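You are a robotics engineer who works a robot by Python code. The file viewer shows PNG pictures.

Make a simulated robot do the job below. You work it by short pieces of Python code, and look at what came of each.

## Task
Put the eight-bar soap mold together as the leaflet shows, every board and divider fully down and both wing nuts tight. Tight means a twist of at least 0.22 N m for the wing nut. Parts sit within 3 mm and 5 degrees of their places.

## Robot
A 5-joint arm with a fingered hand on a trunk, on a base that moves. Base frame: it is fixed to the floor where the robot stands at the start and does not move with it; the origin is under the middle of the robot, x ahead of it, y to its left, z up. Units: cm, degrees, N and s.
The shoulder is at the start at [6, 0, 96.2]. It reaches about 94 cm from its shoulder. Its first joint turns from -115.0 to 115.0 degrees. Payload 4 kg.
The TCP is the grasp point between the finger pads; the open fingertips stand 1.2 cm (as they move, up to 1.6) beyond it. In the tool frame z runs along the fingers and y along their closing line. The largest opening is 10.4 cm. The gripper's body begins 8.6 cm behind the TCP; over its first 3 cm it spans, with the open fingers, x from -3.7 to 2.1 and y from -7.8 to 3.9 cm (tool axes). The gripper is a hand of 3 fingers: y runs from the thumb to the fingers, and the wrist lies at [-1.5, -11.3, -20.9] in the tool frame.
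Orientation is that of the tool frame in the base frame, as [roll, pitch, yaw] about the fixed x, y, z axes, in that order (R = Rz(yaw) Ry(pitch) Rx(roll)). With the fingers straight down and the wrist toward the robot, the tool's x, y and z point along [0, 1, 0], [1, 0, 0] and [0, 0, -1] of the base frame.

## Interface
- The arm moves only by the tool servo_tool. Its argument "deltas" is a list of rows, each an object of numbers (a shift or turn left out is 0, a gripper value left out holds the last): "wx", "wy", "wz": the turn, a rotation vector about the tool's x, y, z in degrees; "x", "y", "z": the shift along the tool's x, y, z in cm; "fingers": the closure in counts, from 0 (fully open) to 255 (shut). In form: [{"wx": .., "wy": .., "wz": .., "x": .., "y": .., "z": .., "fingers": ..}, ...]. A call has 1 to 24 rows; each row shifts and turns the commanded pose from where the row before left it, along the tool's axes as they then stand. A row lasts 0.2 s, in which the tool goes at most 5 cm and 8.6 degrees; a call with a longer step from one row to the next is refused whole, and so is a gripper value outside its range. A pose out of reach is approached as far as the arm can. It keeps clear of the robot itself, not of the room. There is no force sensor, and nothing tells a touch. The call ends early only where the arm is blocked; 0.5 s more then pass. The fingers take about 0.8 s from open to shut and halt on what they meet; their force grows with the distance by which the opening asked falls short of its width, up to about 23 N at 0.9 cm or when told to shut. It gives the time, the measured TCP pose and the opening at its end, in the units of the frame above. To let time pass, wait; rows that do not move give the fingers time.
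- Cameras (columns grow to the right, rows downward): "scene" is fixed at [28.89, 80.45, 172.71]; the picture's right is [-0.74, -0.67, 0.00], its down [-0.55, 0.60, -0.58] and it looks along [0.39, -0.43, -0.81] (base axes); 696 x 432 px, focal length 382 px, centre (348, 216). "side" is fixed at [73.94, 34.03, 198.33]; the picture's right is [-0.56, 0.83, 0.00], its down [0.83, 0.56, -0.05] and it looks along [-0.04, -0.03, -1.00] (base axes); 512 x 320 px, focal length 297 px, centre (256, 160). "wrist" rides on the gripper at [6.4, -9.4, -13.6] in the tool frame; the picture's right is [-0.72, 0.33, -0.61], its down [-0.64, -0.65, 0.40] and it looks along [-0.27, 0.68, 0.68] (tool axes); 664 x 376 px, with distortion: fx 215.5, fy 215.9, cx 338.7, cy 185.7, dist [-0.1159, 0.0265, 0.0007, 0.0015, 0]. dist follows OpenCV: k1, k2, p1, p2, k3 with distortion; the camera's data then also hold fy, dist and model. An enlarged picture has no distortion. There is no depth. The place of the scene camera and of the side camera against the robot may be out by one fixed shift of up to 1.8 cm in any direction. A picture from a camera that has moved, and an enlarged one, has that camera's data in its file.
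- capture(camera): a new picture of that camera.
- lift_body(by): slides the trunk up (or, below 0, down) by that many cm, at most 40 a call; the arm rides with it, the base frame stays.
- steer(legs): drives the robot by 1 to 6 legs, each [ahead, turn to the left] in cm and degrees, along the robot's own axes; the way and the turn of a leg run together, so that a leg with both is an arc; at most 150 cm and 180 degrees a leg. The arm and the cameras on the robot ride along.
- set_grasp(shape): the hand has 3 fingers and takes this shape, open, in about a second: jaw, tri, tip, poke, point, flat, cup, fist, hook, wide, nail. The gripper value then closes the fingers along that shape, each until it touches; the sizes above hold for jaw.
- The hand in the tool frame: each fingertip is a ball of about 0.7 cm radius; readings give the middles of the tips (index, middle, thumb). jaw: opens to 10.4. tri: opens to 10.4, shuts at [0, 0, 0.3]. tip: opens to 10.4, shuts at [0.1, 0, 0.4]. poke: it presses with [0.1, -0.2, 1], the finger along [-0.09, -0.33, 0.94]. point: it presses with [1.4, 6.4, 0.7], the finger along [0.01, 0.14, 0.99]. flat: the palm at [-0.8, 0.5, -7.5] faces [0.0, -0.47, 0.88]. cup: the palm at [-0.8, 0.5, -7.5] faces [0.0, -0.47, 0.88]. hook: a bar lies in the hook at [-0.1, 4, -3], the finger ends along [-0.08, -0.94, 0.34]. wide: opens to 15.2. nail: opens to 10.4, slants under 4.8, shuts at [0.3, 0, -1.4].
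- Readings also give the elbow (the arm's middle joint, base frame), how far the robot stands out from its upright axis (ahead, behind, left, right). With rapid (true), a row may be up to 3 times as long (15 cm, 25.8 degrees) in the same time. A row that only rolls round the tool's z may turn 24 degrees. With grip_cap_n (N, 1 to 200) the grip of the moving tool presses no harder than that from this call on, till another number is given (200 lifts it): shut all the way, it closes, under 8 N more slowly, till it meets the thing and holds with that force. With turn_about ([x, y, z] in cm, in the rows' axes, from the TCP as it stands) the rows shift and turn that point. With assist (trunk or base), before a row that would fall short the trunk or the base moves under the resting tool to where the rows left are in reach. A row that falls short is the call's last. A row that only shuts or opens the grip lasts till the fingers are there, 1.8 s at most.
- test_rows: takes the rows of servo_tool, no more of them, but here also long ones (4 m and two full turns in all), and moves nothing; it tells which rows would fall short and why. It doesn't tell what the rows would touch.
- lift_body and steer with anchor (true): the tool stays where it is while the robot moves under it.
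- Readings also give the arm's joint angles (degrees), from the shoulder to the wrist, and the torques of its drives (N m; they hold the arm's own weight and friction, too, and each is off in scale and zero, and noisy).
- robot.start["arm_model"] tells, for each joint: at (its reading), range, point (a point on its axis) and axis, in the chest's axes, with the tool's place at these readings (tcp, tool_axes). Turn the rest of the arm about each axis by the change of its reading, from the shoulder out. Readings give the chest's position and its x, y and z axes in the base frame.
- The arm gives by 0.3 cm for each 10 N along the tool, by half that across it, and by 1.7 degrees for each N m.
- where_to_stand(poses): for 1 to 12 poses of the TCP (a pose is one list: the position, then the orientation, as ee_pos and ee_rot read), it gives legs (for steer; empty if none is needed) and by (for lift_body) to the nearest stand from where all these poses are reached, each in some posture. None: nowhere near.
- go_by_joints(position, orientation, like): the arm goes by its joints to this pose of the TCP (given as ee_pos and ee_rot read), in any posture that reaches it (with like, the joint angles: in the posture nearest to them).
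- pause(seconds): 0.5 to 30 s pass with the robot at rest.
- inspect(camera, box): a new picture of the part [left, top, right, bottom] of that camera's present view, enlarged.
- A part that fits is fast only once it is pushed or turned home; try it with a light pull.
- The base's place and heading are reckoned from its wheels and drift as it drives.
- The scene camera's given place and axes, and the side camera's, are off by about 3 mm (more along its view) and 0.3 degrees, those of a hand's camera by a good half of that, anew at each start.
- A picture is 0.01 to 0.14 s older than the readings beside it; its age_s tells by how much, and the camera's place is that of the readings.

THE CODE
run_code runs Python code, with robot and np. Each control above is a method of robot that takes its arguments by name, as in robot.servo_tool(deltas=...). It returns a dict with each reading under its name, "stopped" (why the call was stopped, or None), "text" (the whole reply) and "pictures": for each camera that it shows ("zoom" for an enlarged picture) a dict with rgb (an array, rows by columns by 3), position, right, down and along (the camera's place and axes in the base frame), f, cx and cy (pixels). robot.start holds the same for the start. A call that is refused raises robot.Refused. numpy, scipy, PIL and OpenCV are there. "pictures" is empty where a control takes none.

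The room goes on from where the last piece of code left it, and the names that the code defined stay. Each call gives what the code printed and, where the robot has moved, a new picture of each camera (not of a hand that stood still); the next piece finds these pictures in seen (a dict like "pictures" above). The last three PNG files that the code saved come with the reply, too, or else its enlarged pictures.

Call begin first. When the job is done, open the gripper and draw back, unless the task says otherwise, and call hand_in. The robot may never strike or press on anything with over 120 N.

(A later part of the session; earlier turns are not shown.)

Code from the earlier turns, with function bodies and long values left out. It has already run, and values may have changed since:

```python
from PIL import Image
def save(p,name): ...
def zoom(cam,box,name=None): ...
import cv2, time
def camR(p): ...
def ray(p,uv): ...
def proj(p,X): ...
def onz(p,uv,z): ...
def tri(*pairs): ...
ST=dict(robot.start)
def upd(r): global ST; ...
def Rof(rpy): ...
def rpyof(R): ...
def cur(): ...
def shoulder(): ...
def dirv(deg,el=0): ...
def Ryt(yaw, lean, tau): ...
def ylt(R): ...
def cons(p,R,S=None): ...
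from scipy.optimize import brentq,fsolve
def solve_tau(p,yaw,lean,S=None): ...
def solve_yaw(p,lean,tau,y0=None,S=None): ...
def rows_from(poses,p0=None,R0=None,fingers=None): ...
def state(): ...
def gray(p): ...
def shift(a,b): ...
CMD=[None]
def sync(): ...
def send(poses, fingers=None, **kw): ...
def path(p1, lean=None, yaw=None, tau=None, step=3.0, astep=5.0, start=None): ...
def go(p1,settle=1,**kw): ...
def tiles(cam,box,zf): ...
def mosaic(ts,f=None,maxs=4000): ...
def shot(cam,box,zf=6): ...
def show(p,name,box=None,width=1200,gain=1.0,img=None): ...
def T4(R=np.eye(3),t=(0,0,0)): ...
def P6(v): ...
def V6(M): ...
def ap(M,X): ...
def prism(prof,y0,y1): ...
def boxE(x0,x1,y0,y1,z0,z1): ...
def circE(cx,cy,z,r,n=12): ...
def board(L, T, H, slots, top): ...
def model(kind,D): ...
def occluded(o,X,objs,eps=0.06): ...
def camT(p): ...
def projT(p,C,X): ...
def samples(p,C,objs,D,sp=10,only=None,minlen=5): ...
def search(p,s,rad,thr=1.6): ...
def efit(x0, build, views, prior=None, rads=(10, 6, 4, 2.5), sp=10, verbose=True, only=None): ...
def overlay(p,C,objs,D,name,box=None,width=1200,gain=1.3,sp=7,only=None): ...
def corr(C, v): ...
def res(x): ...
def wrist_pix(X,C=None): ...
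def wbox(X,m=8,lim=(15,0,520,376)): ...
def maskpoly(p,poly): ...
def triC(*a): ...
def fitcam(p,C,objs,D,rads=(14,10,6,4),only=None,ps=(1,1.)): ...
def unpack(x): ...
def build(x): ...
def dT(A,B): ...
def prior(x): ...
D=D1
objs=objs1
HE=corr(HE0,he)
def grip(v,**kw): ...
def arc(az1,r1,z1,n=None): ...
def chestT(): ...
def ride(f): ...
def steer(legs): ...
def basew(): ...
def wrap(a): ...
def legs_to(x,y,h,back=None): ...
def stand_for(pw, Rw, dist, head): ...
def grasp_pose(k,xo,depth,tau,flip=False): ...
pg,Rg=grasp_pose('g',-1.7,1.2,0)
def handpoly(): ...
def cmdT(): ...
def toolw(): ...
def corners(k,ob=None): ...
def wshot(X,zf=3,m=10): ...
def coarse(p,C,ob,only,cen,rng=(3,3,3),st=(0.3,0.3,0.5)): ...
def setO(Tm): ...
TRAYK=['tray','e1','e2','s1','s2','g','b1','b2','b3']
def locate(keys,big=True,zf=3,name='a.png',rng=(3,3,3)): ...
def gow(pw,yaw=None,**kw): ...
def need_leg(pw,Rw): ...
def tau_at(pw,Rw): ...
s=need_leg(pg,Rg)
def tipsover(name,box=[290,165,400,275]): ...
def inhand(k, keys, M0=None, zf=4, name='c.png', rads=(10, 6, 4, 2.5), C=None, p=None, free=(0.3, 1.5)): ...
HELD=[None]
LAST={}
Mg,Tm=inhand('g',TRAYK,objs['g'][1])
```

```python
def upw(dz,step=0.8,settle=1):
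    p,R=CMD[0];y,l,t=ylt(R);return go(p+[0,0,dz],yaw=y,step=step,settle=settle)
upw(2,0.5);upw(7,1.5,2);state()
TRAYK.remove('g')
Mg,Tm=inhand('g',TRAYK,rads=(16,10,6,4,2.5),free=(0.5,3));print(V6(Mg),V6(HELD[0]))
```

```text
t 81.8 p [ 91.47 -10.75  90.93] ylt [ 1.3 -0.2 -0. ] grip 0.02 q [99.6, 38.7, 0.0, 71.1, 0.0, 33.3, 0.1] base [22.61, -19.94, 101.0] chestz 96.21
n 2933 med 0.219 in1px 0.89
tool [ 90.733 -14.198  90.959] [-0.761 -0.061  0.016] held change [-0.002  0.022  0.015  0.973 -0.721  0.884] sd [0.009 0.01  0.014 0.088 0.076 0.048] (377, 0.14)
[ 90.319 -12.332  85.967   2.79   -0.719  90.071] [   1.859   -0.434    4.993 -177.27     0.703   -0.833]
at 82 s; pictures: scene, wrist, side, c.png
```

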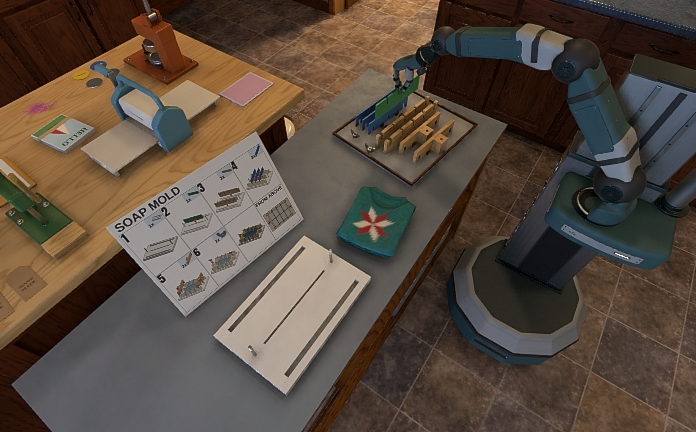

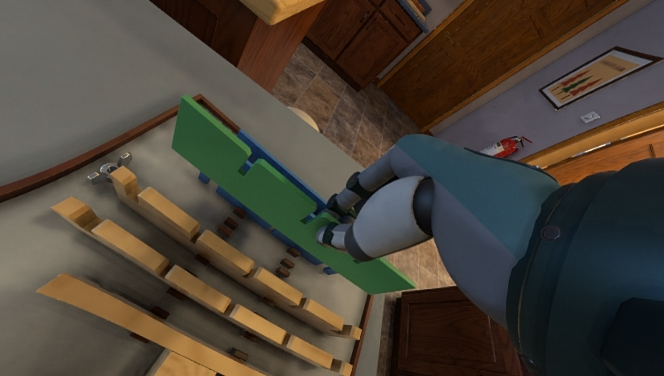

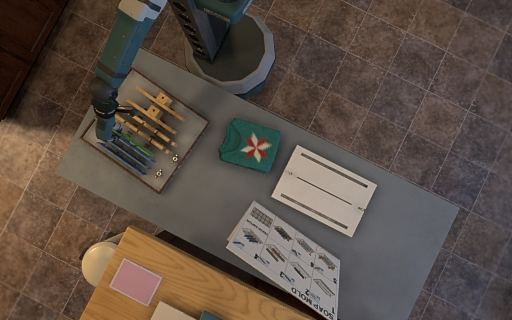

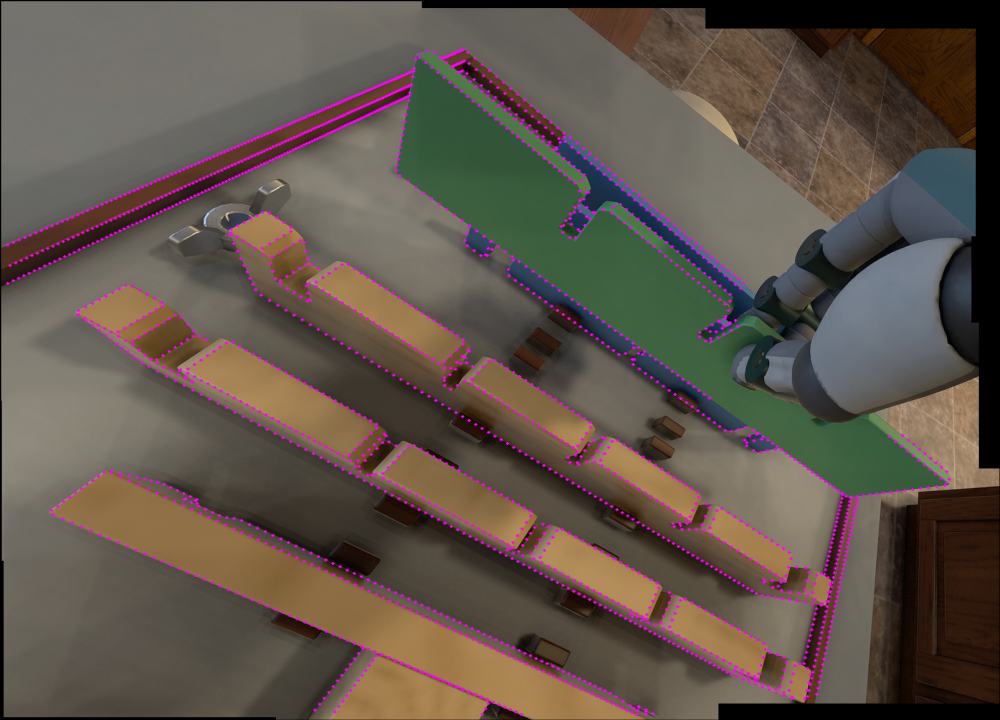

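```python
D['qd']=0.98
Mt=objs['plate'][1]@T4(t=[0,0,-D['qd']]);Td=Mt@np.linalg.inv(HELD[0]);print(Td[:3,3],ylt(Td[:3,:3]))
gow([74,-13,98],tau=0,lean=-2.4,step=2.5)
b=stand_for(Td[:3,3],Td[:3,:3],45,97.27);print(b,basew())
b0=basew();d=b[:2]-b0[:2];a=np.degrees(np.arctan2(d[1],d[0]));print(a,np.linalg.norm(d))
steer([[0,a-b0[2]],[np.linalg.norm(d),0]] if abs(a-b0[2])>0.8 else [[np.linalg.norm(d),0]]);print(basew(),toolw()[:3,3]);state()
```

```text
[65.619 59.397 82.731] [ 6.435  2.74  -0.663]
[ 9.475 46.407 97.27 ] [ 21.597 -20.839  98.881]
100.21853333180553 68.32953999122589
[  8.056  46.334 102.601] [59.841 57.557 97.95 ]
t 88.2 p [57.99 59.81 97.62] ylt [ 6.39 -2.8  -0.2 ] grip 0.02 q [98.6, 8.9, 0.0, 103.7, 0.0, 33.3, -0.3] base [6.61, 47.13, 104.8] chestz 96.16
at 88 s; pictures: scene, wrist, side
```

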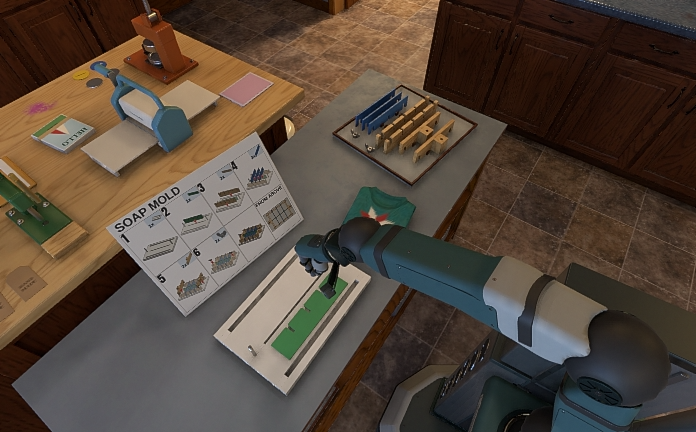

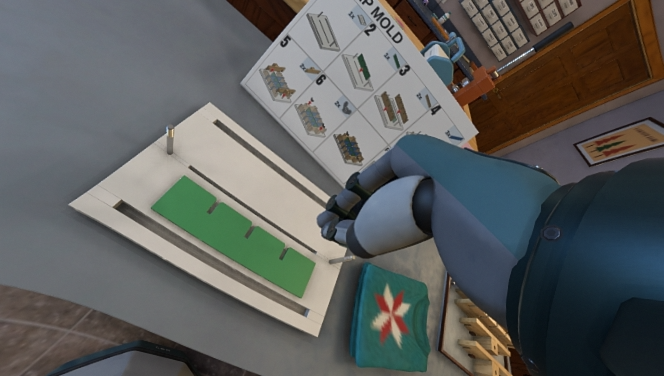

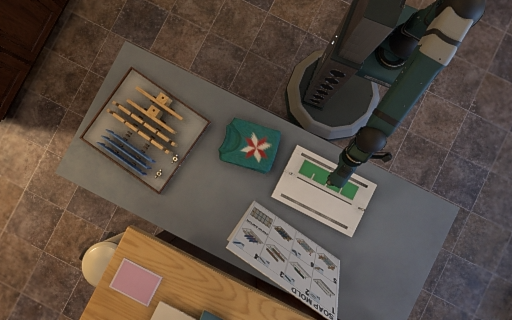

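```python
r=upd(robot.pause(seconds=0.5));print(r['text'])
tipsover('b.png')
p,C=locate(['plate'],rng=(4,4,3),name='a.png')
zoom('side',[280,145,370,215],'c.png')
```

```text
clock: 88.8
ee_pos: [58.1, 59.91, 97.51]
ee_rot: [-177.2, 0.2, 96.4]
grip_width: 0.02
shape: jaw
fingertips: [[0.67, 0.33, 0.27], [-1.01, 0.24, 0.18], [-0.16, -0.12, 0.07]]
joint angles: [98.6, 8.9, 0.0, 103.7, 0.0, 33.3, -0.3]
joint torques: [-0.92, -13.6, 0.09, -11.04, -0.04, -0.61, 0.07]
elbow: [14.24, 53.8, 129.22]
trunk travel left (down, up): [-47.5, 51.5]
robot x, y, heading: [6.62, 47.12, 104.7]
stands out: [28.6, 28.6, 32.6, 57.7]
chest position: [6.59, 46.75, 96.16]
chest axes: [[-0.2526, 0.9676, 0.0001], [-0.9676, -0.2526, 0.0], [0.0001, 0.0, 1.0]]
[[0.67, 0.33, 0.27], [-1.01, 0.24, 0.18], [-0.16, -0.12, 0.07]]
coarse 0.739 (array([-0.4,  0.8,  0. ]), np.float64(0.5))
n 668 med 0.067 in1px 0.97
tool [60.408 56.982 97.592] [ 3.797 -2.715 -0.151] was [59.841 57.557 97.95 ] [ 4.152 -2.4   -0.   ] base [  8.563  46.039 102.205]
at 89 s; pictures: scene, wrist, side, b.png, a.png, c.png
```

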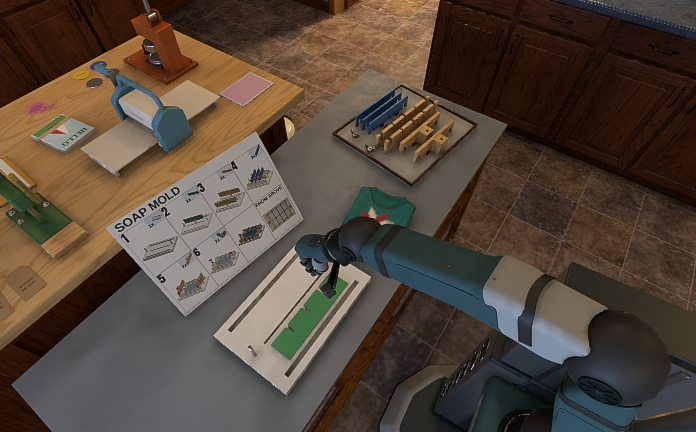

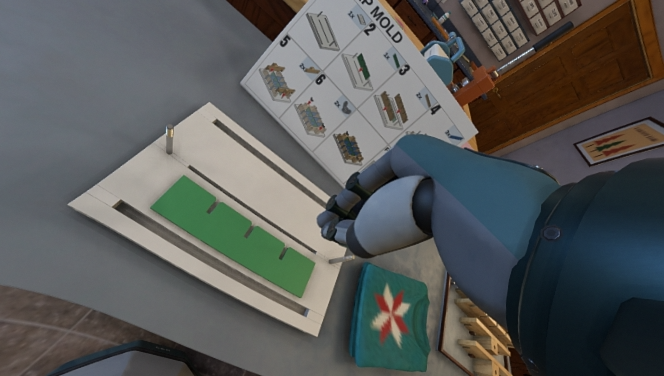

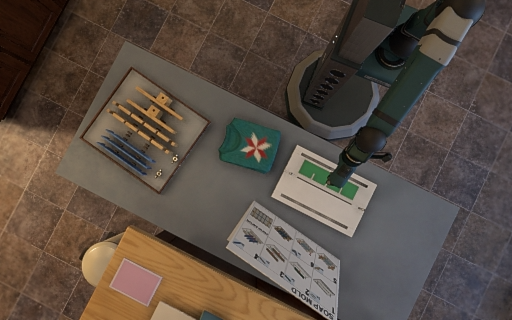

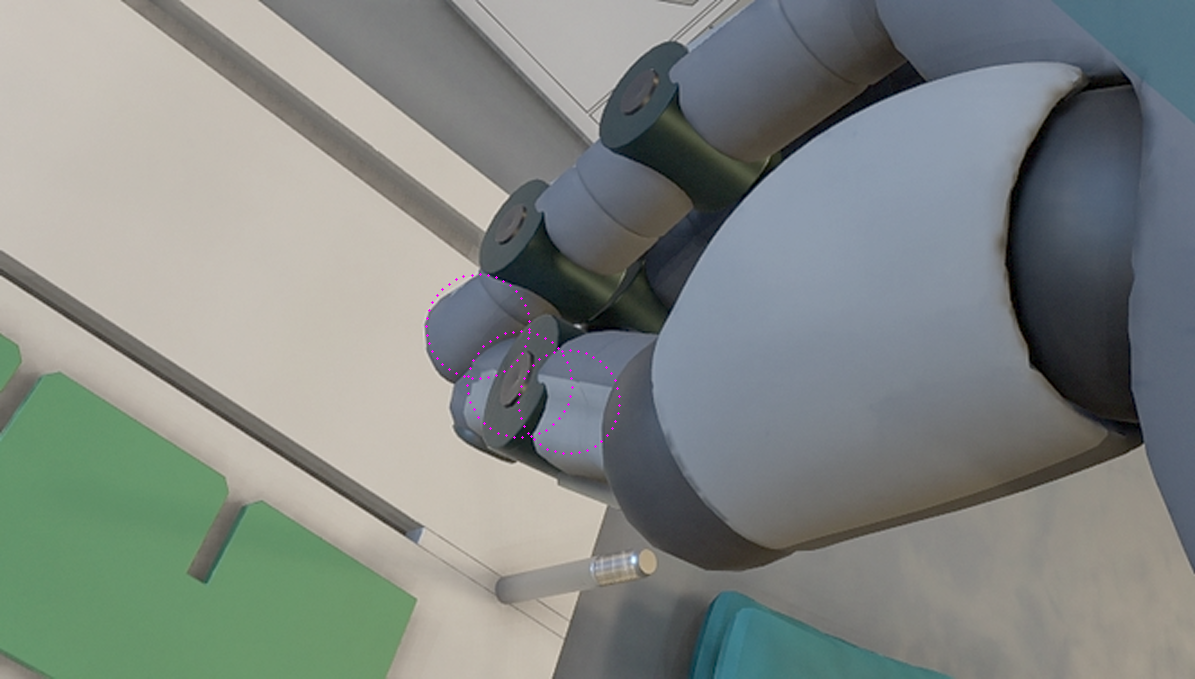

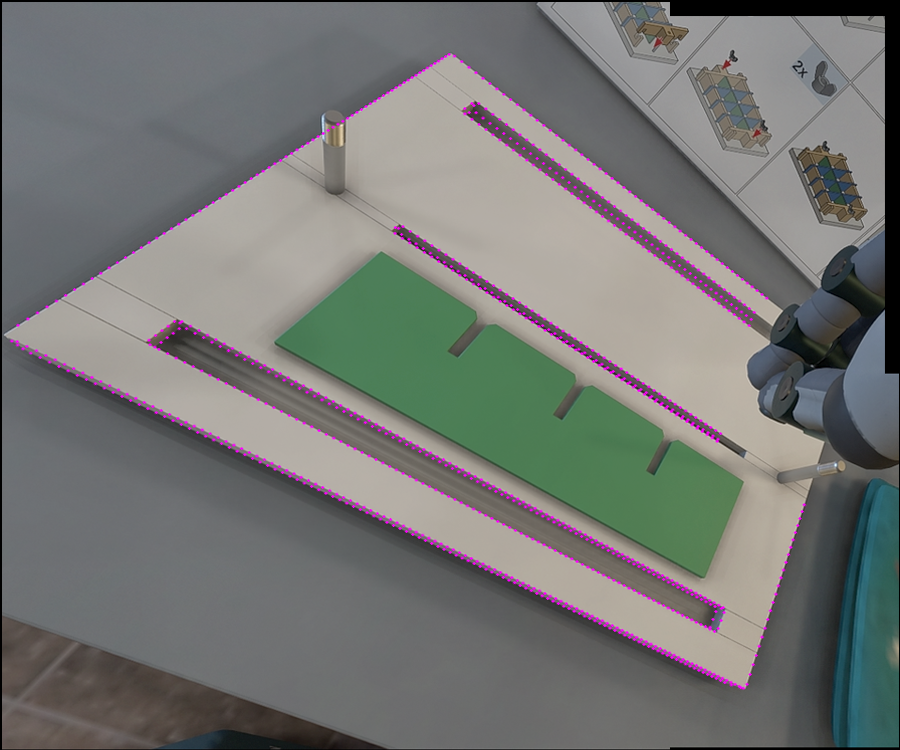

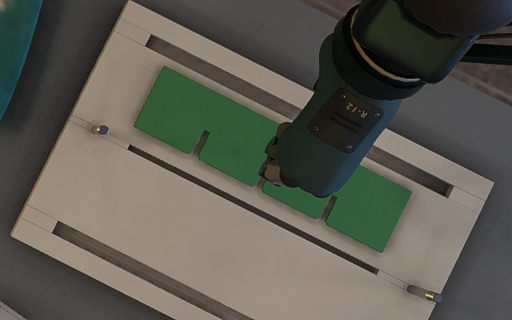

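```python
def fitobj(k,M0,p,C,keys,rads=(14,10,6,4,2.5),free=(1,3),name=None):
    ob={q:objs[q] for q in keys if q!=k};kind=objs[k][0]
    bd=lambda x:([C],dict(ob,**{k:(kind,M0@P6(x))}),D)
    x,inf=efit(np.zeros(6),bd,[p],lambda x:x/np.repeat(free,3),rads=rads,sp=8,only=[k]);ob=bd(x)[1]
    if name: overlay(p,C,ob,D,name,width=900)
    return ob[k][1]
PL=objs['plate'][1];PLi=np.linalg.inv(PL)
pc=dict(p,position=C[:3,3],right=C[:3,0],down=C[:3,1],along=C[:3,2]);s=p['rgb'].shape[1]/900
cs=ap(PLi,np.array([onz(pc,np.array(u)*s,PL[2,3]+0.49) for u in [(275,342),(381,252),(743,481),(704,574)]]));print(cs)
bm=(cs[0]+cs[3])/2;yaw=np.degrees(np.arctan2(*(cs[0]-cs[3])[1::-1]))
M0=PL@P6(np.array([bm[0],bm[1],0.245,90,0,yaw]));Mg=fitobj('g',M0,p,C,['plate']);print(V6(PLi@Mg));objs['g']=('green',Mg)
def drive(b,straight=True):
    b0=basew();d=np.array(b[:2])-b0[:2];n=np.linalg.norm(d);a=np.degrees(np.arctan2(d[1],d[0]))
    if abs(wrap(a-b0[2]))>90:a+=180;n=-n
    for i in range(3):
        e=wrap(a-basew()[2])
        if abs(e)<0.7:break
        steer([[0,e]])
    steer([[n,0]]);print('base',basew(),'wanted',b)
grip(200)
pg,Rg=grasp_pose('b1',0,1.7,0);b=stand_for(pg,Rg,61.5,98);drive(b)
gow([76,-16,97],tau=0,lean=0.3,settle=2)
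p,C=locate(TRAYK,rng=(4,4,3));print(need_leg(pg,Rg))
```

```text
[[ 11.538   7.598   0.49 ]
 [ 11.529   1.7     0.49 ]
 [-12.432   1.769   0.49 ]
 [-12.345   7.538   0.49 ]]
n 243 med 0.201 in1px 0.98
[-0.459  7.649  0.227 89.333  0.052 -0.286]
200 w 2.13 [[0.69, 1.88, 0.4], [-1.11, 1.8, 0.45], [0.02, -1.93, 0.31]]
base [ 21.927 -21.006 101.13 ] wanted [ 21.517 -19.053  98.   ]
coarse 0.641 (array([ 0.8, -0.4,  0. ]), np.float64(0.5))
n 1340 med 0.149 in1px 0.94
tool [ 75.398 -15.416  97.082] [-2.803 -0.222 -0.297] was [ 76. -16.  97.] [-2.478  0.3    0.   ] base [ 21.221 -19.822 100.846]
0.8434055768292228
at 96 s; pictures: scene, wrist, side, a.png
```

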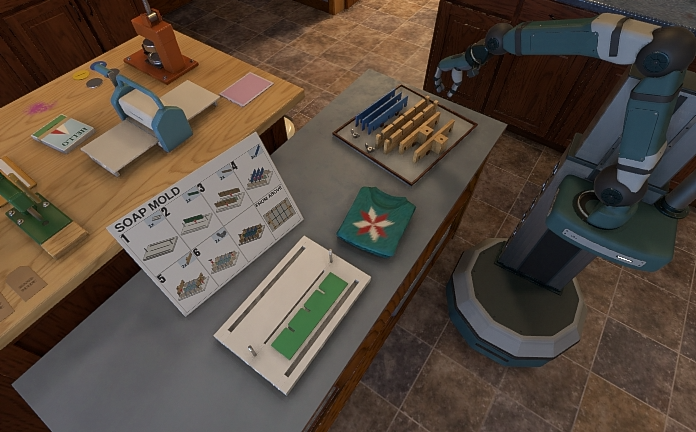

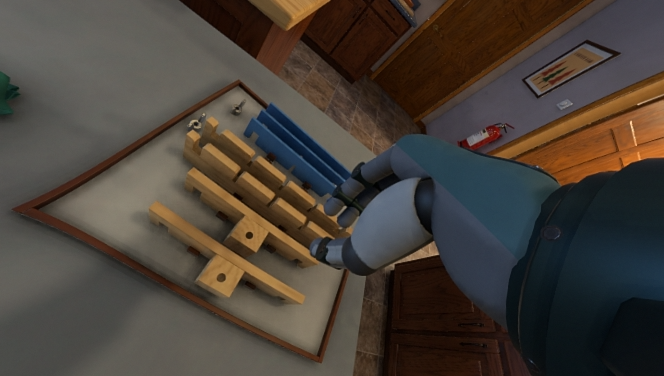

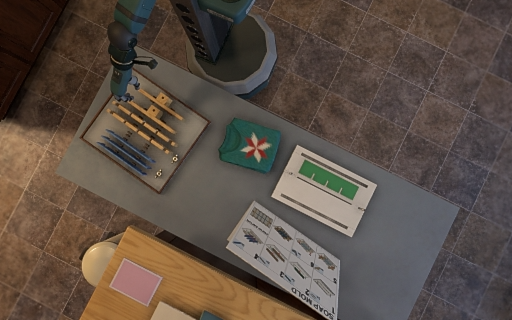

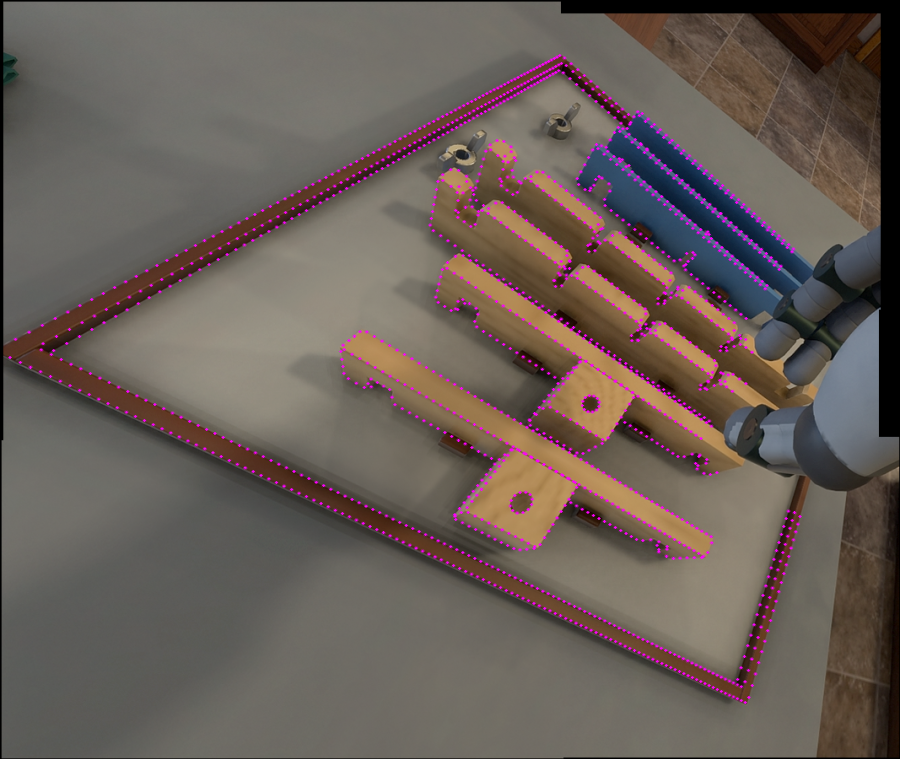

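```python
def track(k,rads=(8,5,3,2.5),zf=2.4,name=None,pr=True):
    kind=objs[k][0];X=ap(HELD[0],model(kind,D)[0].reshape(-1,3));u=wrist_pix(X,HE)
    p=shot('wrist',[max(15,u[:,0].min()-8),max(0,u[:,1].min()-8),u[:,0].max()+8,min(376,u[:,1].max()+8)],zf);maskpoly(p,handpoly())
    cen=T4(t=np.linalg.inv(HELD[0])[:3,3]);M0=HELD[0]
    bd=lambda x:([HE],{k:(kind,M0@cen@P6(x)@np.linalg.inv(cen))},D)
    x,inf=efit(np.zeros(6),bd,[p],lambda x:x/np.repeat([.3,3],3),rads=rads,sp=6,verbose=False);HELD[0]=bd(x)[1][k][1]
    Hi=np.linalg.inv(HELD[0])
    if pr: print('t',ST['clock'],'tip point in part',ap(Hi,np.array([[0,0,.35]]))[0],'ylt',ylt(Hi[:3,:3]),inf['per'])
    if name: overlay(p,HE,bd(x)[1],D,name,width=900)
def servo_tool_to(pw,Rw,keys,n=2,tol=0.06,step=1.0):
    for i in range(n+1):
        p,C=locate(keys,big=False,name=None);Tm=C@np.linalg.inv(HE);e=pw-Tm[:3,3];el=ylt(Rw)[1]-ylt(Tm[:3,:3])[1]
        if i==n or (np.abs(e).max()<tol and abs(el)<0.3):return Tm
        gow(pw,yaw=ylt(Rw)[0],lean=ylt(CMD[0][1])[1]+el,step=step,settle=2)
pg,Rg=grasp_pose('b1',0,1.5,0)
steer([[need_leg(pg,Rg),0]]);grip(222)
gow(pg+[0,0,9],yaw=ylt(Rg)[0],lean=0.4);gow(pg+[0,0,3.5],yaw=ylt(Rg)[0],settle=2)
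Tm=servo_tool_to(pg+[0,0,3.5],Rg,TRAYK,n=1)
gow(pg,yaw=ylt(Rg)[0],step=0.8,settle=2);Tm=servo_tool_to(pg-Rg[:,1]*0.0,Rg,TRAYK,n=1)
HELD[0]=np.linalg.inv(Tm)@objs['b1'][1];track('b1')
grip(255);track('b1');upw(0.4,0.4);track('b1')
for i in range(6):
    upd(robot.pause(seconds=1));track('b1',name='a.png')
    if ap(np.linalg.inv(HELD[0]),np.array([[0,0,.35]]))[0][2]>4.1:break
tipsover('b.png')
```

```text
222 w 1.38 [[0.56, 1.43, 0.46], [-1.17, 1.32, 0.33], [0.03, -1.49, 0.23]]
n 1093 med 0.426 in1px 0.81
tool [ 93.613 -12.555  83.721] [-0.625  0.199 -0.043] was [ 93.563 -12.566  84.123] [-0.778  0.4    0.063] base [ 21.273 -19.272 100.999]
n 1082 med 0.36 in1px 0.8
tool [ 93.549 -12.597  84.181] [-0.758 -0.249  0.037] was [ 93.563 -12.566  84.123] [-0.778  0.247  0.17 ] base [ 21.272 -19.329 101.018]
n 1077 med 0.369 in1px 0.78
tool [ 93.394 -12.635  80.661] [-0.751 -0.291  0.001] was [ 93.563 -12.566  80.623] [-0.778  0.247  0.202] base [ 21.106 -19.431 101.045]
n 1801 med 0.405 in1px 0.8
tool [ 93.288 -12.547  80.71 ] [-0.734 -0.315  0.034] was [ 93.563 -12.566  80.623] [-0.778  0.583  0.262] base [ 20.837 -19.458 101.089]
t 104.3 tip point in part [0.003 0.287 3.544] ylt [-89.831  -1.39    0.296] {(0, 'b1'): (247, 0.13)}
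255 w 0.14 [[0.52, 0.73, 0.31], [-1.18, 0.79, 0.43], [-0.01, -0.64, 0.33]]
t 105.4 tip point in part [0.001 0.156 3.434] ylt [-89.612  -2.513   0.51 ] {(0, 'b1'): (159, 0.13)}
t 106.4 tip point in part [0.072 0.086 3.313] ylt [-89.608  -0.086  -0.411] {(0, 'b1'): (161, 0.12)}
t 107.4 tip point in part [0.081 0.07  3.289] ylt [-89.715  -0.191  -0.432] {(0, 'b1'): (166, 0.13)}
t 108.4 tip point in part [0.096 0.064 3.277] ylt [-89.807  -0.08   -0.513] {(0, 'b1'): (166, 0.15)}
t 109.4 tip point in part [0.099 0.06  3.273] ylt [-89.82   -0.087  -0.525] {(0, 'b1'): (168, 0.15)}
t 110.4 tip point in part [0.108 0.063 3.263] ylt [-89.852   0.147  -0.647] {(0, 'b1'): (166, 0.13)}
t 111.4 tip point in part [0.107 0.068 3.27 ] ylt [-89.857   0.171  -0.647] {(0, 'b1'): (166, 0.14)}
t 112.4 tip point in part [0.107 0.071 3.274] ylt [-89.852   0.19   -0.642] {(0, 'b1'): (163, 0.13)}
[[0.47, 0.66, 0.27], [-1.22, 0.75, 0.44], [-0.05, -0.7, 0.2]]
at 112 s; pictures: scene, wrist, side, a.png, b.png
```

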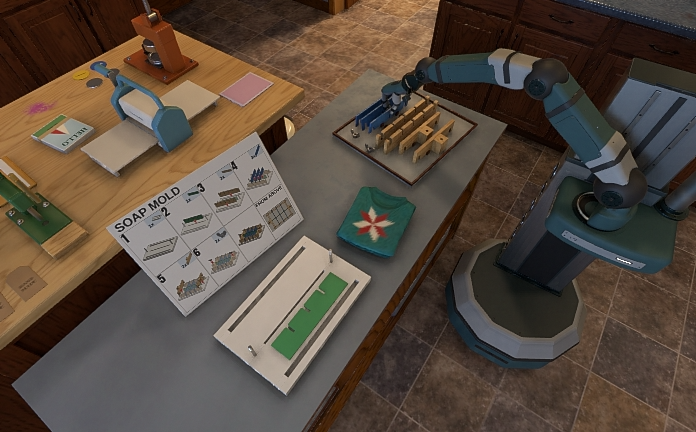

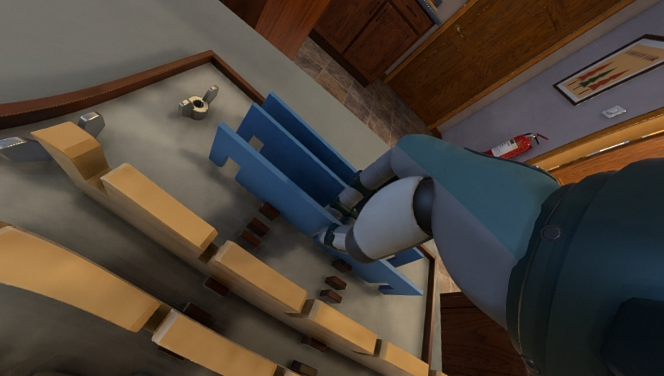

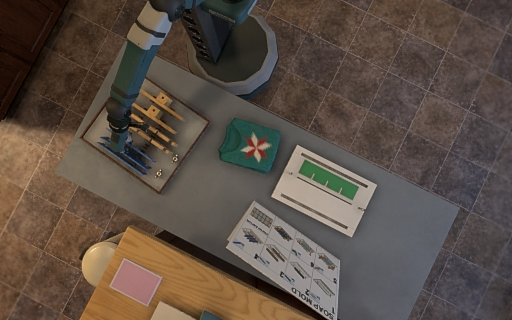

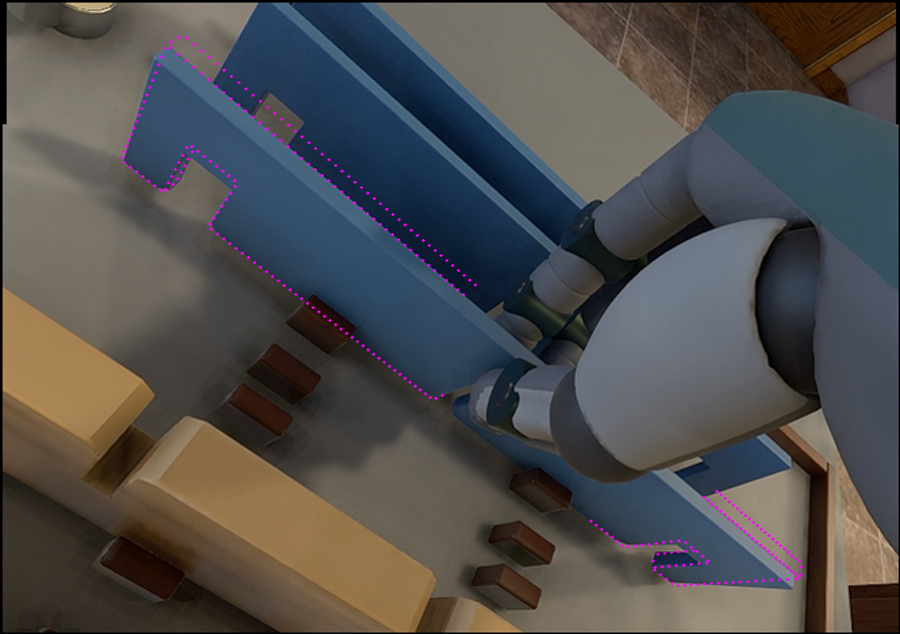

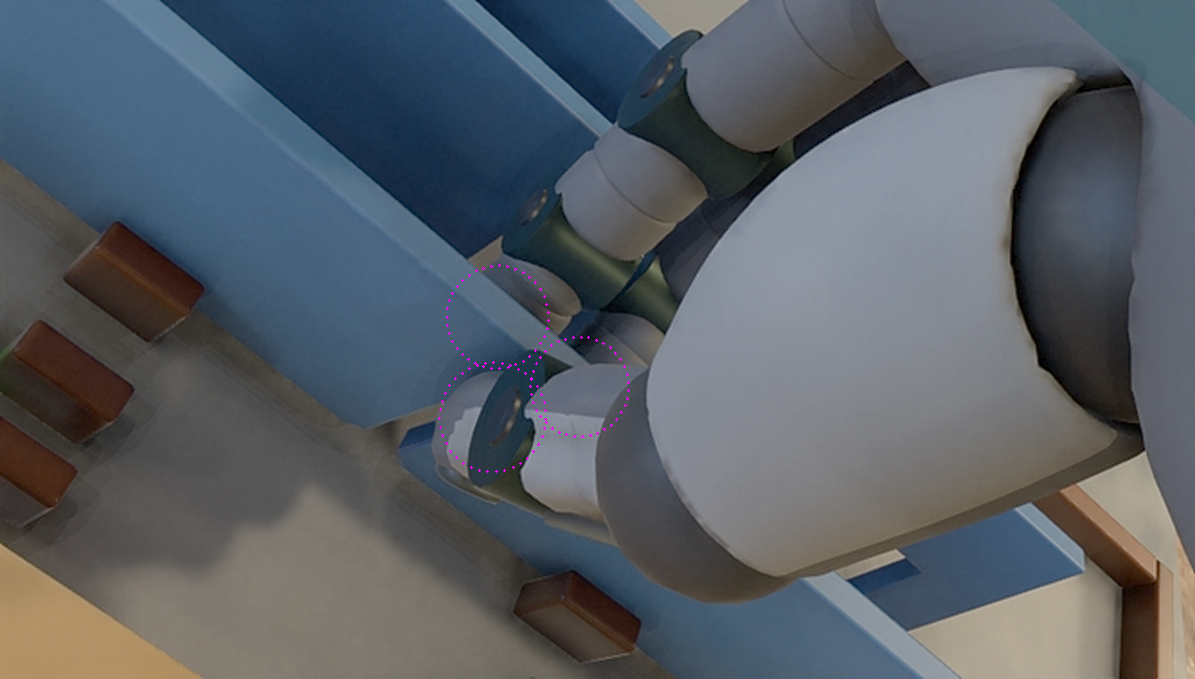

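```python
H0=np.linalg.inv(Tm)@objs['b1'][1]
for lean in (0,-5,5):
    HELD[0]=H0@P6(np.array([0,0,-0.3,lean,0,0]));track('b1',rads=(20,14,10,6,4,2.5),name='a.png' if lean==0 else None)
Mg,Tm2=inhand('b1',TRAYK,name='b.png');print(V6(np.linalg.inv(objs['b1'][1])@Mg))
zoom('scene',[340,85,440,147],'c.png')
```

```text
t 112.4 tip point in part [ 0.074 -0.074  3.542] ylt [-89.575  -4.585  -0.173] {(0, 'b1'): (245, 0.19)}
t 112.4 tip point in part [ 0.086 -0.09   3.518] ylt [-89.659  -4.678  -0.314] {(0, 'b1'): (247, 0.18)}
t 112.4 tip point in part [0.042 0.336 3.925] ylt [-88.575   1.408  -0.945] {(0, 'b1'): (164, 0.92)}
n 2697 med 0.448 in1px 0.77
tool [ 93.386 -12.506  81.086] [-0.688 -0.26   0.018] held change [-0.009  0.03   0.022 -0.305 -0.044  0.059] sd [0.069 0.074 0.091 0.478 0.511 0.404] (150, 0.86)
[ 0.067 -0.036 -0.017  1.431 -0.951 -1.282]
at 112 s; pictures: a.png, b.png, c.png
```

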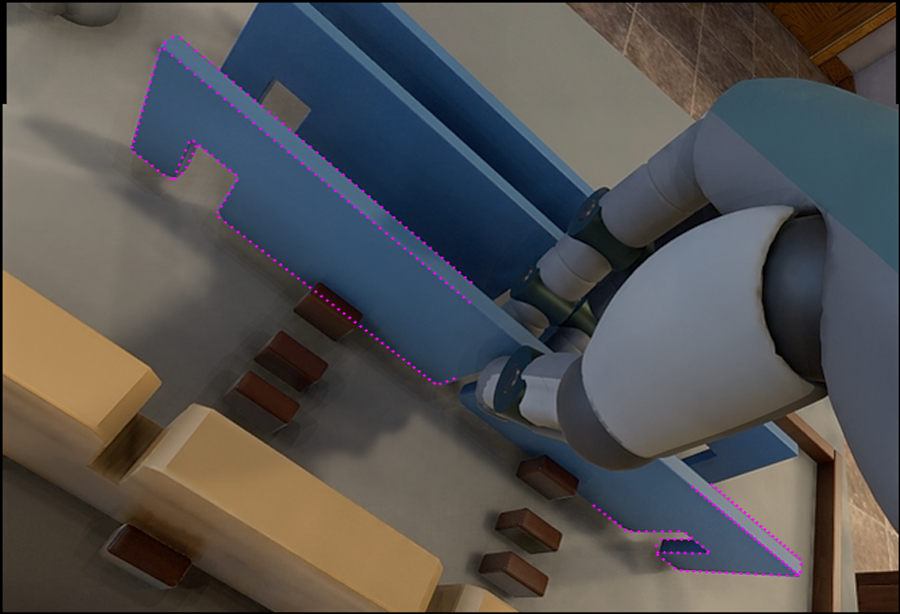

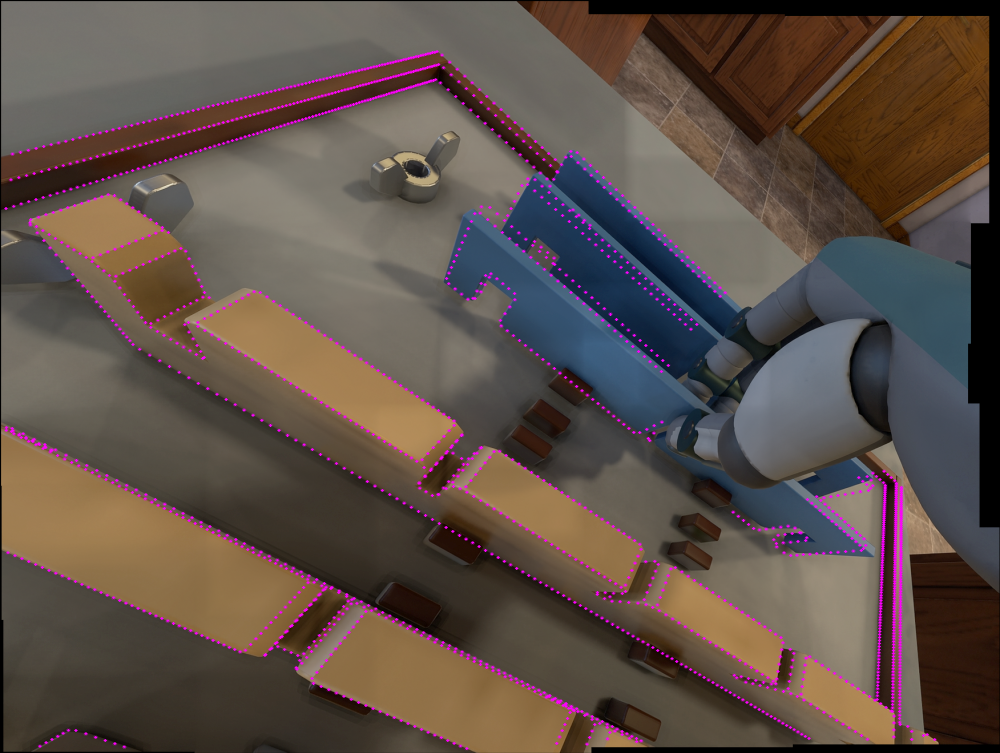

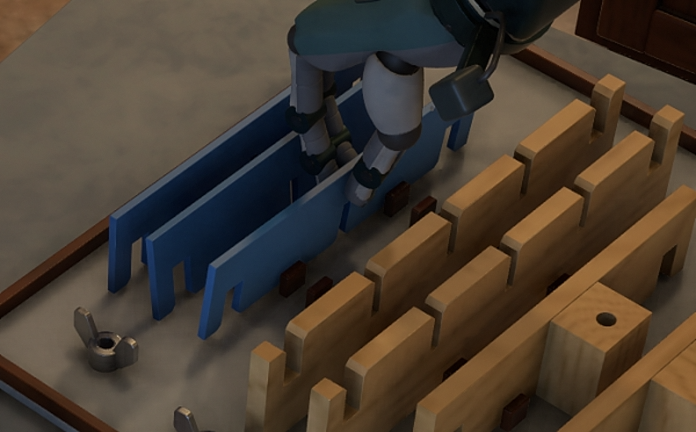

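```python
def track(k,zf=2.4,name=None,pr=True,starts=(0,-4,4),rads=(20,14,10,6,4,2.5)):
    kind=objs[k][0];X=ap(HELD[0],model(kind,D)[0].reshape(-1,3));u=wrist_pix(X,HE)
    p=shot('wrist',[max(15,u[:,0].min()-12),max(0,u[:,1].min()-12),u[:,0].max()+12,min(376,u[:,1].max()+12)],zf);maskpoly(p,handpoly())
    cen=T4(t=np.linalg.inv(HELD[0])[:3,3]);M0=HELD[0];best=None
    bd=lambda x:([HE],{k:(kind,M0@cen@P6(x)@np.linalg.inv(cen))},D)
    for l in starts:
        for rr in ([rads,rads[3:]] if l==0 else [rads]):
            x,inf=efit(np.array([0,0,0,l,0,0.]),bd,[p],lambda x:x/np.repeat([.4,5],3),rads=rr,sp=6,verbose=False)
            n,m=inf['per'][(0,k)];sc_=n/(1+m)
            if best is None or sc_>best[0]:best=(sc_,x,inf)
    _,x,inf=best;HELD[0]=bd(x)[1][k][1];Hi=np.linalg.inv(HELD[0])
    if pr: print('t',ST['clock'],'tip point in part',ap(Hi,np.array([[0,0,.35]]))[0],'ylt',ylt(Hi[:3,:3]),inf['per'],ST['fingertips'])
    if name: overlay(p,HE,bd(x)[1],D,name,width=900)
HELD[0]=H0@P6(np.array([0,0,0,-4,0,0]));track('b1')
for i in range(4):
    upd(robot.pause(seconds=4));track('b1',name='a.png')
upw(0.4,0.4);track('b1')
for i in range(3):
    upd(robot.pause(seconds=2));track('b1',name='b.png')
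```

```text
t 112.4 tip point in part [ 0.1   -0.1    3.503] ylt [-89.732  -4.73   -0.435] {(0, 'b1'): (248, 0.16)} [[0.47, 0.66, 0.27], [-1.22, 0.75, 0.44], [-0.05, -0.7, 0.2]]
t 116.4 tip point in part [ 0.108 -0.117  3.496] ylt [-89.778  -5.015  -0.453] {(0, 'b1'): (246, 0.17)} [[0.47, 0.66, 0.27], [-1.22, 0.75, 0.44], [-0.18, -0.62, 0.18]]
t 120.4 tip point in part [ 0.105 -0.117  3.499] ylt [-89.764  -4.961  -0.447] {(0, 'b1'): (245, 0.17)} [[0.47, 0.66, 0.27], [-1.22, 0.75, 0.44], [-0.18, -0.62, 0.18]]
t 124.4 tip point in part [ 0.104 -0.121  3.49 ] ylt [-89.765  -4.987  -0.421] {(0, 'b1'): (246, 0.17)} [[0.47, 0.66, 0.27], [-1.22, 0.75, 0.44], [-0.09, -0.72, 0.2]]
t 128.4 tip point in part [ 0.102 -0.12   3.496] ylt [-89.757  -4.923  -0.422] {(0, 'b1'): (247, 0.18)} [[0.47, 0.66, 0.27], [-1.22, 0.75, 0.44], [-0.09, -0.72, 0.2]]
t 129.3 tip point in part [ 0.108 -0.125  3.485] ylt [-89.77   -5.246  -0.428] {(0, 'b1'): (242, 0.17)} [[0.47, 0.66, 0.27], [-1.22, 0.75, 0.44], [-0.09, -0.72, 0.2]]
t 131.3 tip point in part [ 0.108 -0.122  3.489] ylt [-89.781  -5.155  -0.44 ] {(0, 'b1'): (241, 0.17)} [[0.47, 0.66, 0.27], [-1.22, 0.75, 0.44], [-0.09, -0.72, 0.2]]
t 133.3 tip point in part [ 0.109 -0.124  3.489] ylt [-89.775  -5.124  -0.442] {(0, 'b1'): (241, 0.16)} [[0.47, 0.66, 0.27], [-1.22, 0.75, 0.44], [-0.09, -0.72, 0.2]]
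t 135.3 tip point in part [ 0.175 -0.17   3.48 ] ylt [-89.748  -6.093  -0.507] {(0, 'b1'): (242, 0.19)} [[0.37, 0.58, 0.3], [-1.22, 0.75, 0.44], [-0.26, -0.81, 0.22]]
at 135 s; pictures: scene, wrist, side, a.png, b.png
```

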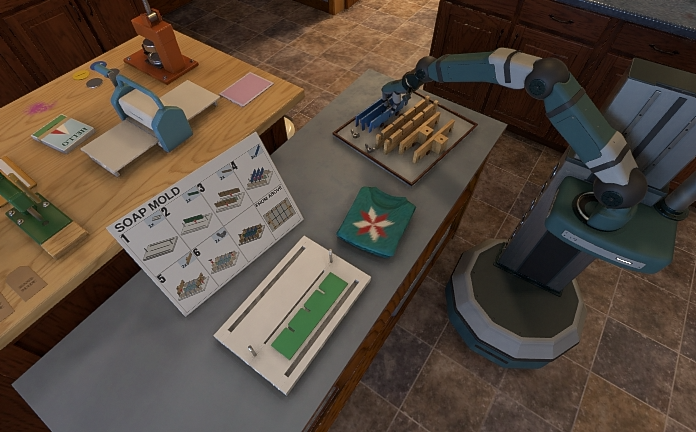

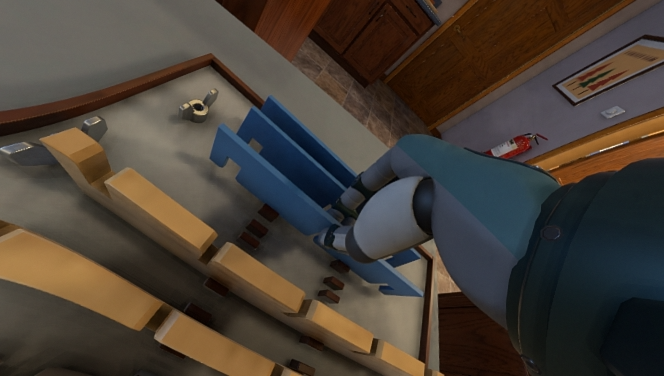

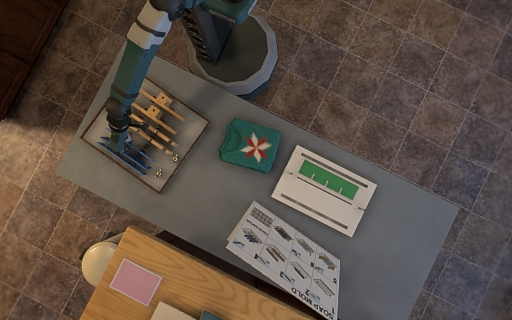

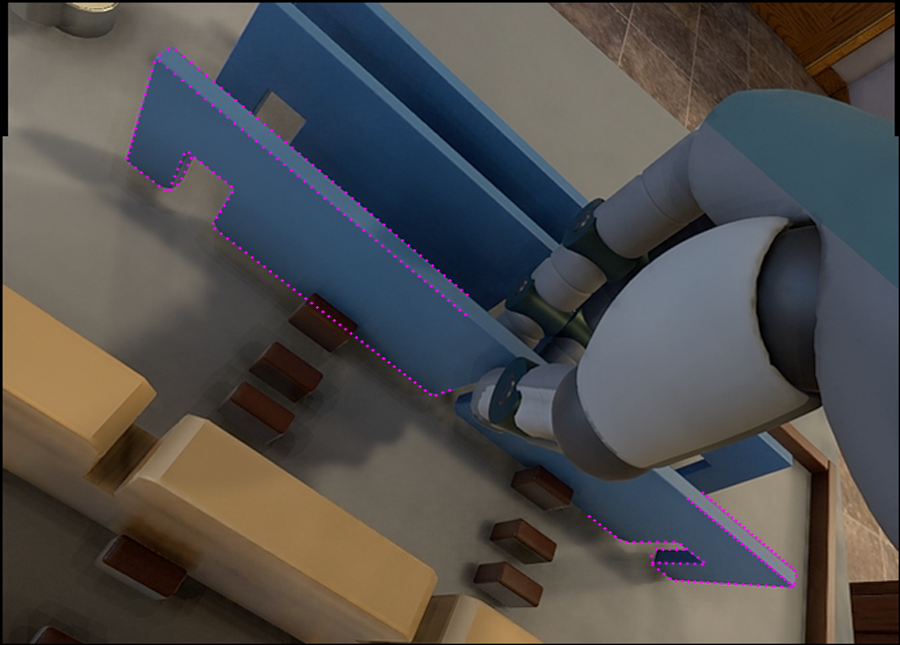

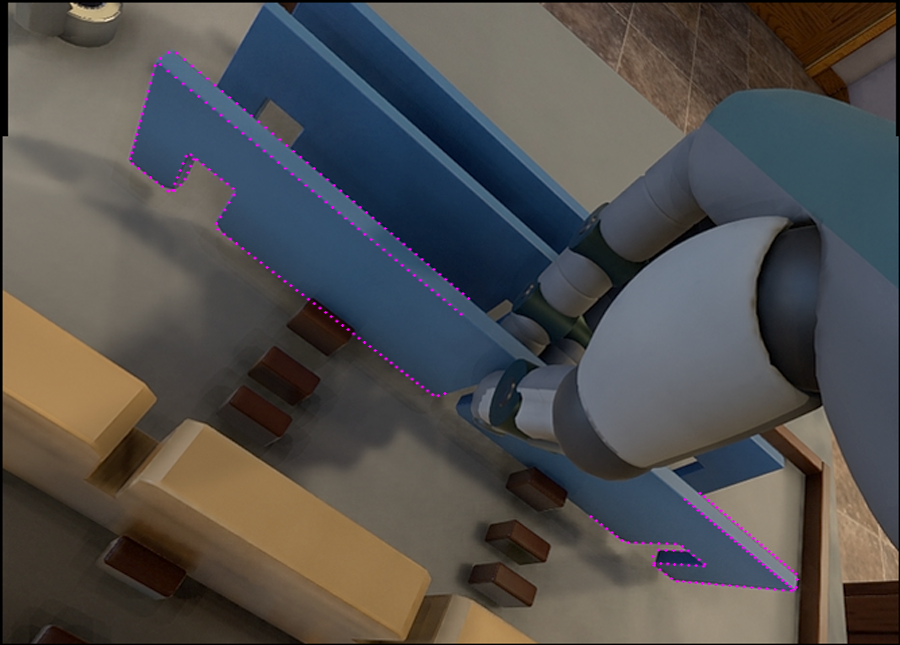

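```python
upw(-0.8,0.4);grip(222);upd(robot.pause(seconds=0.5))
HELD[0]=H0.copy();track('b1')
Mg,Tm=inhand('b1',['tray','s1','s2','e2','b3'],name=None);print(V6(np.linalg.inv(objs['b1'][1])@Mg))
r=grip(255,grip_cap_n=7);print(r['text']);track('b1')
upw(0.8,0.4);track('b1')
for i in range(5):
    upd(robot.pause(seconds=4));track('b1',name='a.png')
tipsover('b.png')
```

```text
222 w 1.29 [[0.51, 1.45, 0.42], [-1.14, 1.33, 0.45], [0.05, -1.52, 0.28]]
t 137.6 tip point in part [0.143 0.075 3.441] ylt [-89.623  -3.268   0.536] {(0, 'b1'): (162, 0.15)} [[0.6, 1.39, 0.4], [-1.14, 1.33, 0.45], [0.05, -1.52, 0.28]]
n 2724 med 0.408 in1px 0.78
tool [ 93.338 -12.495  80.762] [-0.724 -0.302  0.048] held change [-0.045  0.026  0.042 -0.124 -0.192  0.142] sd [0.048 0.037 0.055 0.205 0.346 0.214] (178, 0.1)
[-0.133 -0.003  0.18  -3.046  0.3   -0.168]
255 w 0.34 [[0.55, 0.66, 0.41], [-1.07, 0.81, 0.42], [0.01, -0.86, 0.15]]
clock: 138.8
ee_pos: [94.39, -8.53, 80.58]
ee_rot: [-179.6, -0.1, 92.1]
grip_width: 0.34
shape: jaw
fingertips: [[0.55, 0.66, 0.41], [-1.07, 0.81, 0.42], [0.01, -0.86, 0.15]]
joint angles: [101.4, 51.5, 0.0, 65.5, 0.0, 26.3, 0.1]
joint torques: [-0.96, -24.83, 0.43, -10.85, -0.02, -0.54, 0.06]
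elbow: [49.97, -11.83, 114.41]
joints allow a turn about the tool's z of: [0.0, 0.0]
trunk travel left (down, up): [-47.5, 51.5]
robot x, y, heading: [22.76, -18.47, 103.4]
stands out: [28.6, 28.6, 32.6, 77.0]
chest position: [22.67, -18.64, 96.2]
chest axes: [[-0.2351, 0.972, 0.0001], [-0.972, -0.2351, 0.0003], [0.0003, 0.0, 1.0]]
t 138.8 tip point in part [ 0.138 -0.16   3.533] ylt [-89.696  -7.932   0.449] {(0, 'b1'): (247, 0.17)} [[0.55, 0.66, 0.41], [-1.07, 0.81, 0.42], [0.01, -0.86, 0.15]]
t 139.5 tip point in part [ 0.182 -0.187  3.519] ylt [-89.643  -5.231   1.61 ] {(0, 'b1'): (245, 0.15)} [[0.5, 0.63, 0.38], [-1.12, 0.83, 0.34], [0.01, -0.86, 0.15]]
t 143.5 tip point in part [ 0.177 -0.191  3.546] ylt [-89.659  -5.292   1.538] {(0, 'b1'): (244, 0.14)} [[0.61, 0.7, 0.43], [-1.12, 0.83, 0.34], [0.1, -0.95, 0.3]]
t 147.5 tip point in part [ 0.18  -0.191  3.55 ] ylt [-89.657  -5.254   1.547] {(0, 'b1'): (245, 0.14)} [[0.61, 0.7, 0.43], [-1.12, 0.83, 0.34], [0.1, -0.95, 0.3]]
t 151.5 tip point in part [ 0.174 -0.155  3.577] ylt [-89.781  -4.531  -0.372] {(0, 'b1'): (245, 0.16)} [[0.61, 0.7, 0.43], [-1.06, 0.72, 0.39], [0.0, -0.83, 0.3]]
t 155.5 tip point in part [ 0.165 -0.175  3.556] ylt [-89.785  -4.891   0.023] {(0, 'b1'): (244, 0.17)} [[0.61, 0.7, 0.43], [-1.06, 0.72, 0.39], [-0.01, -0.87, 0.34]]
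t 159.5 tip point in part [ 0.161 -0.172  3.56 ] ylt [-89.757  -4.871   0.104] {(0, 'b1'): (245, 0.17)} [[0.61, 0.7, 0.43], [-1.06, 0.72, 0.39], [-0.01, -0.87, 0.34]]
[[0.61, 0.7, 0.43], [-1.06, 0.72, 0.39], [-0.01, -0.87, 0.34]]
at 160 s; pictures: scene, wrist, side, a.png, b.png
```

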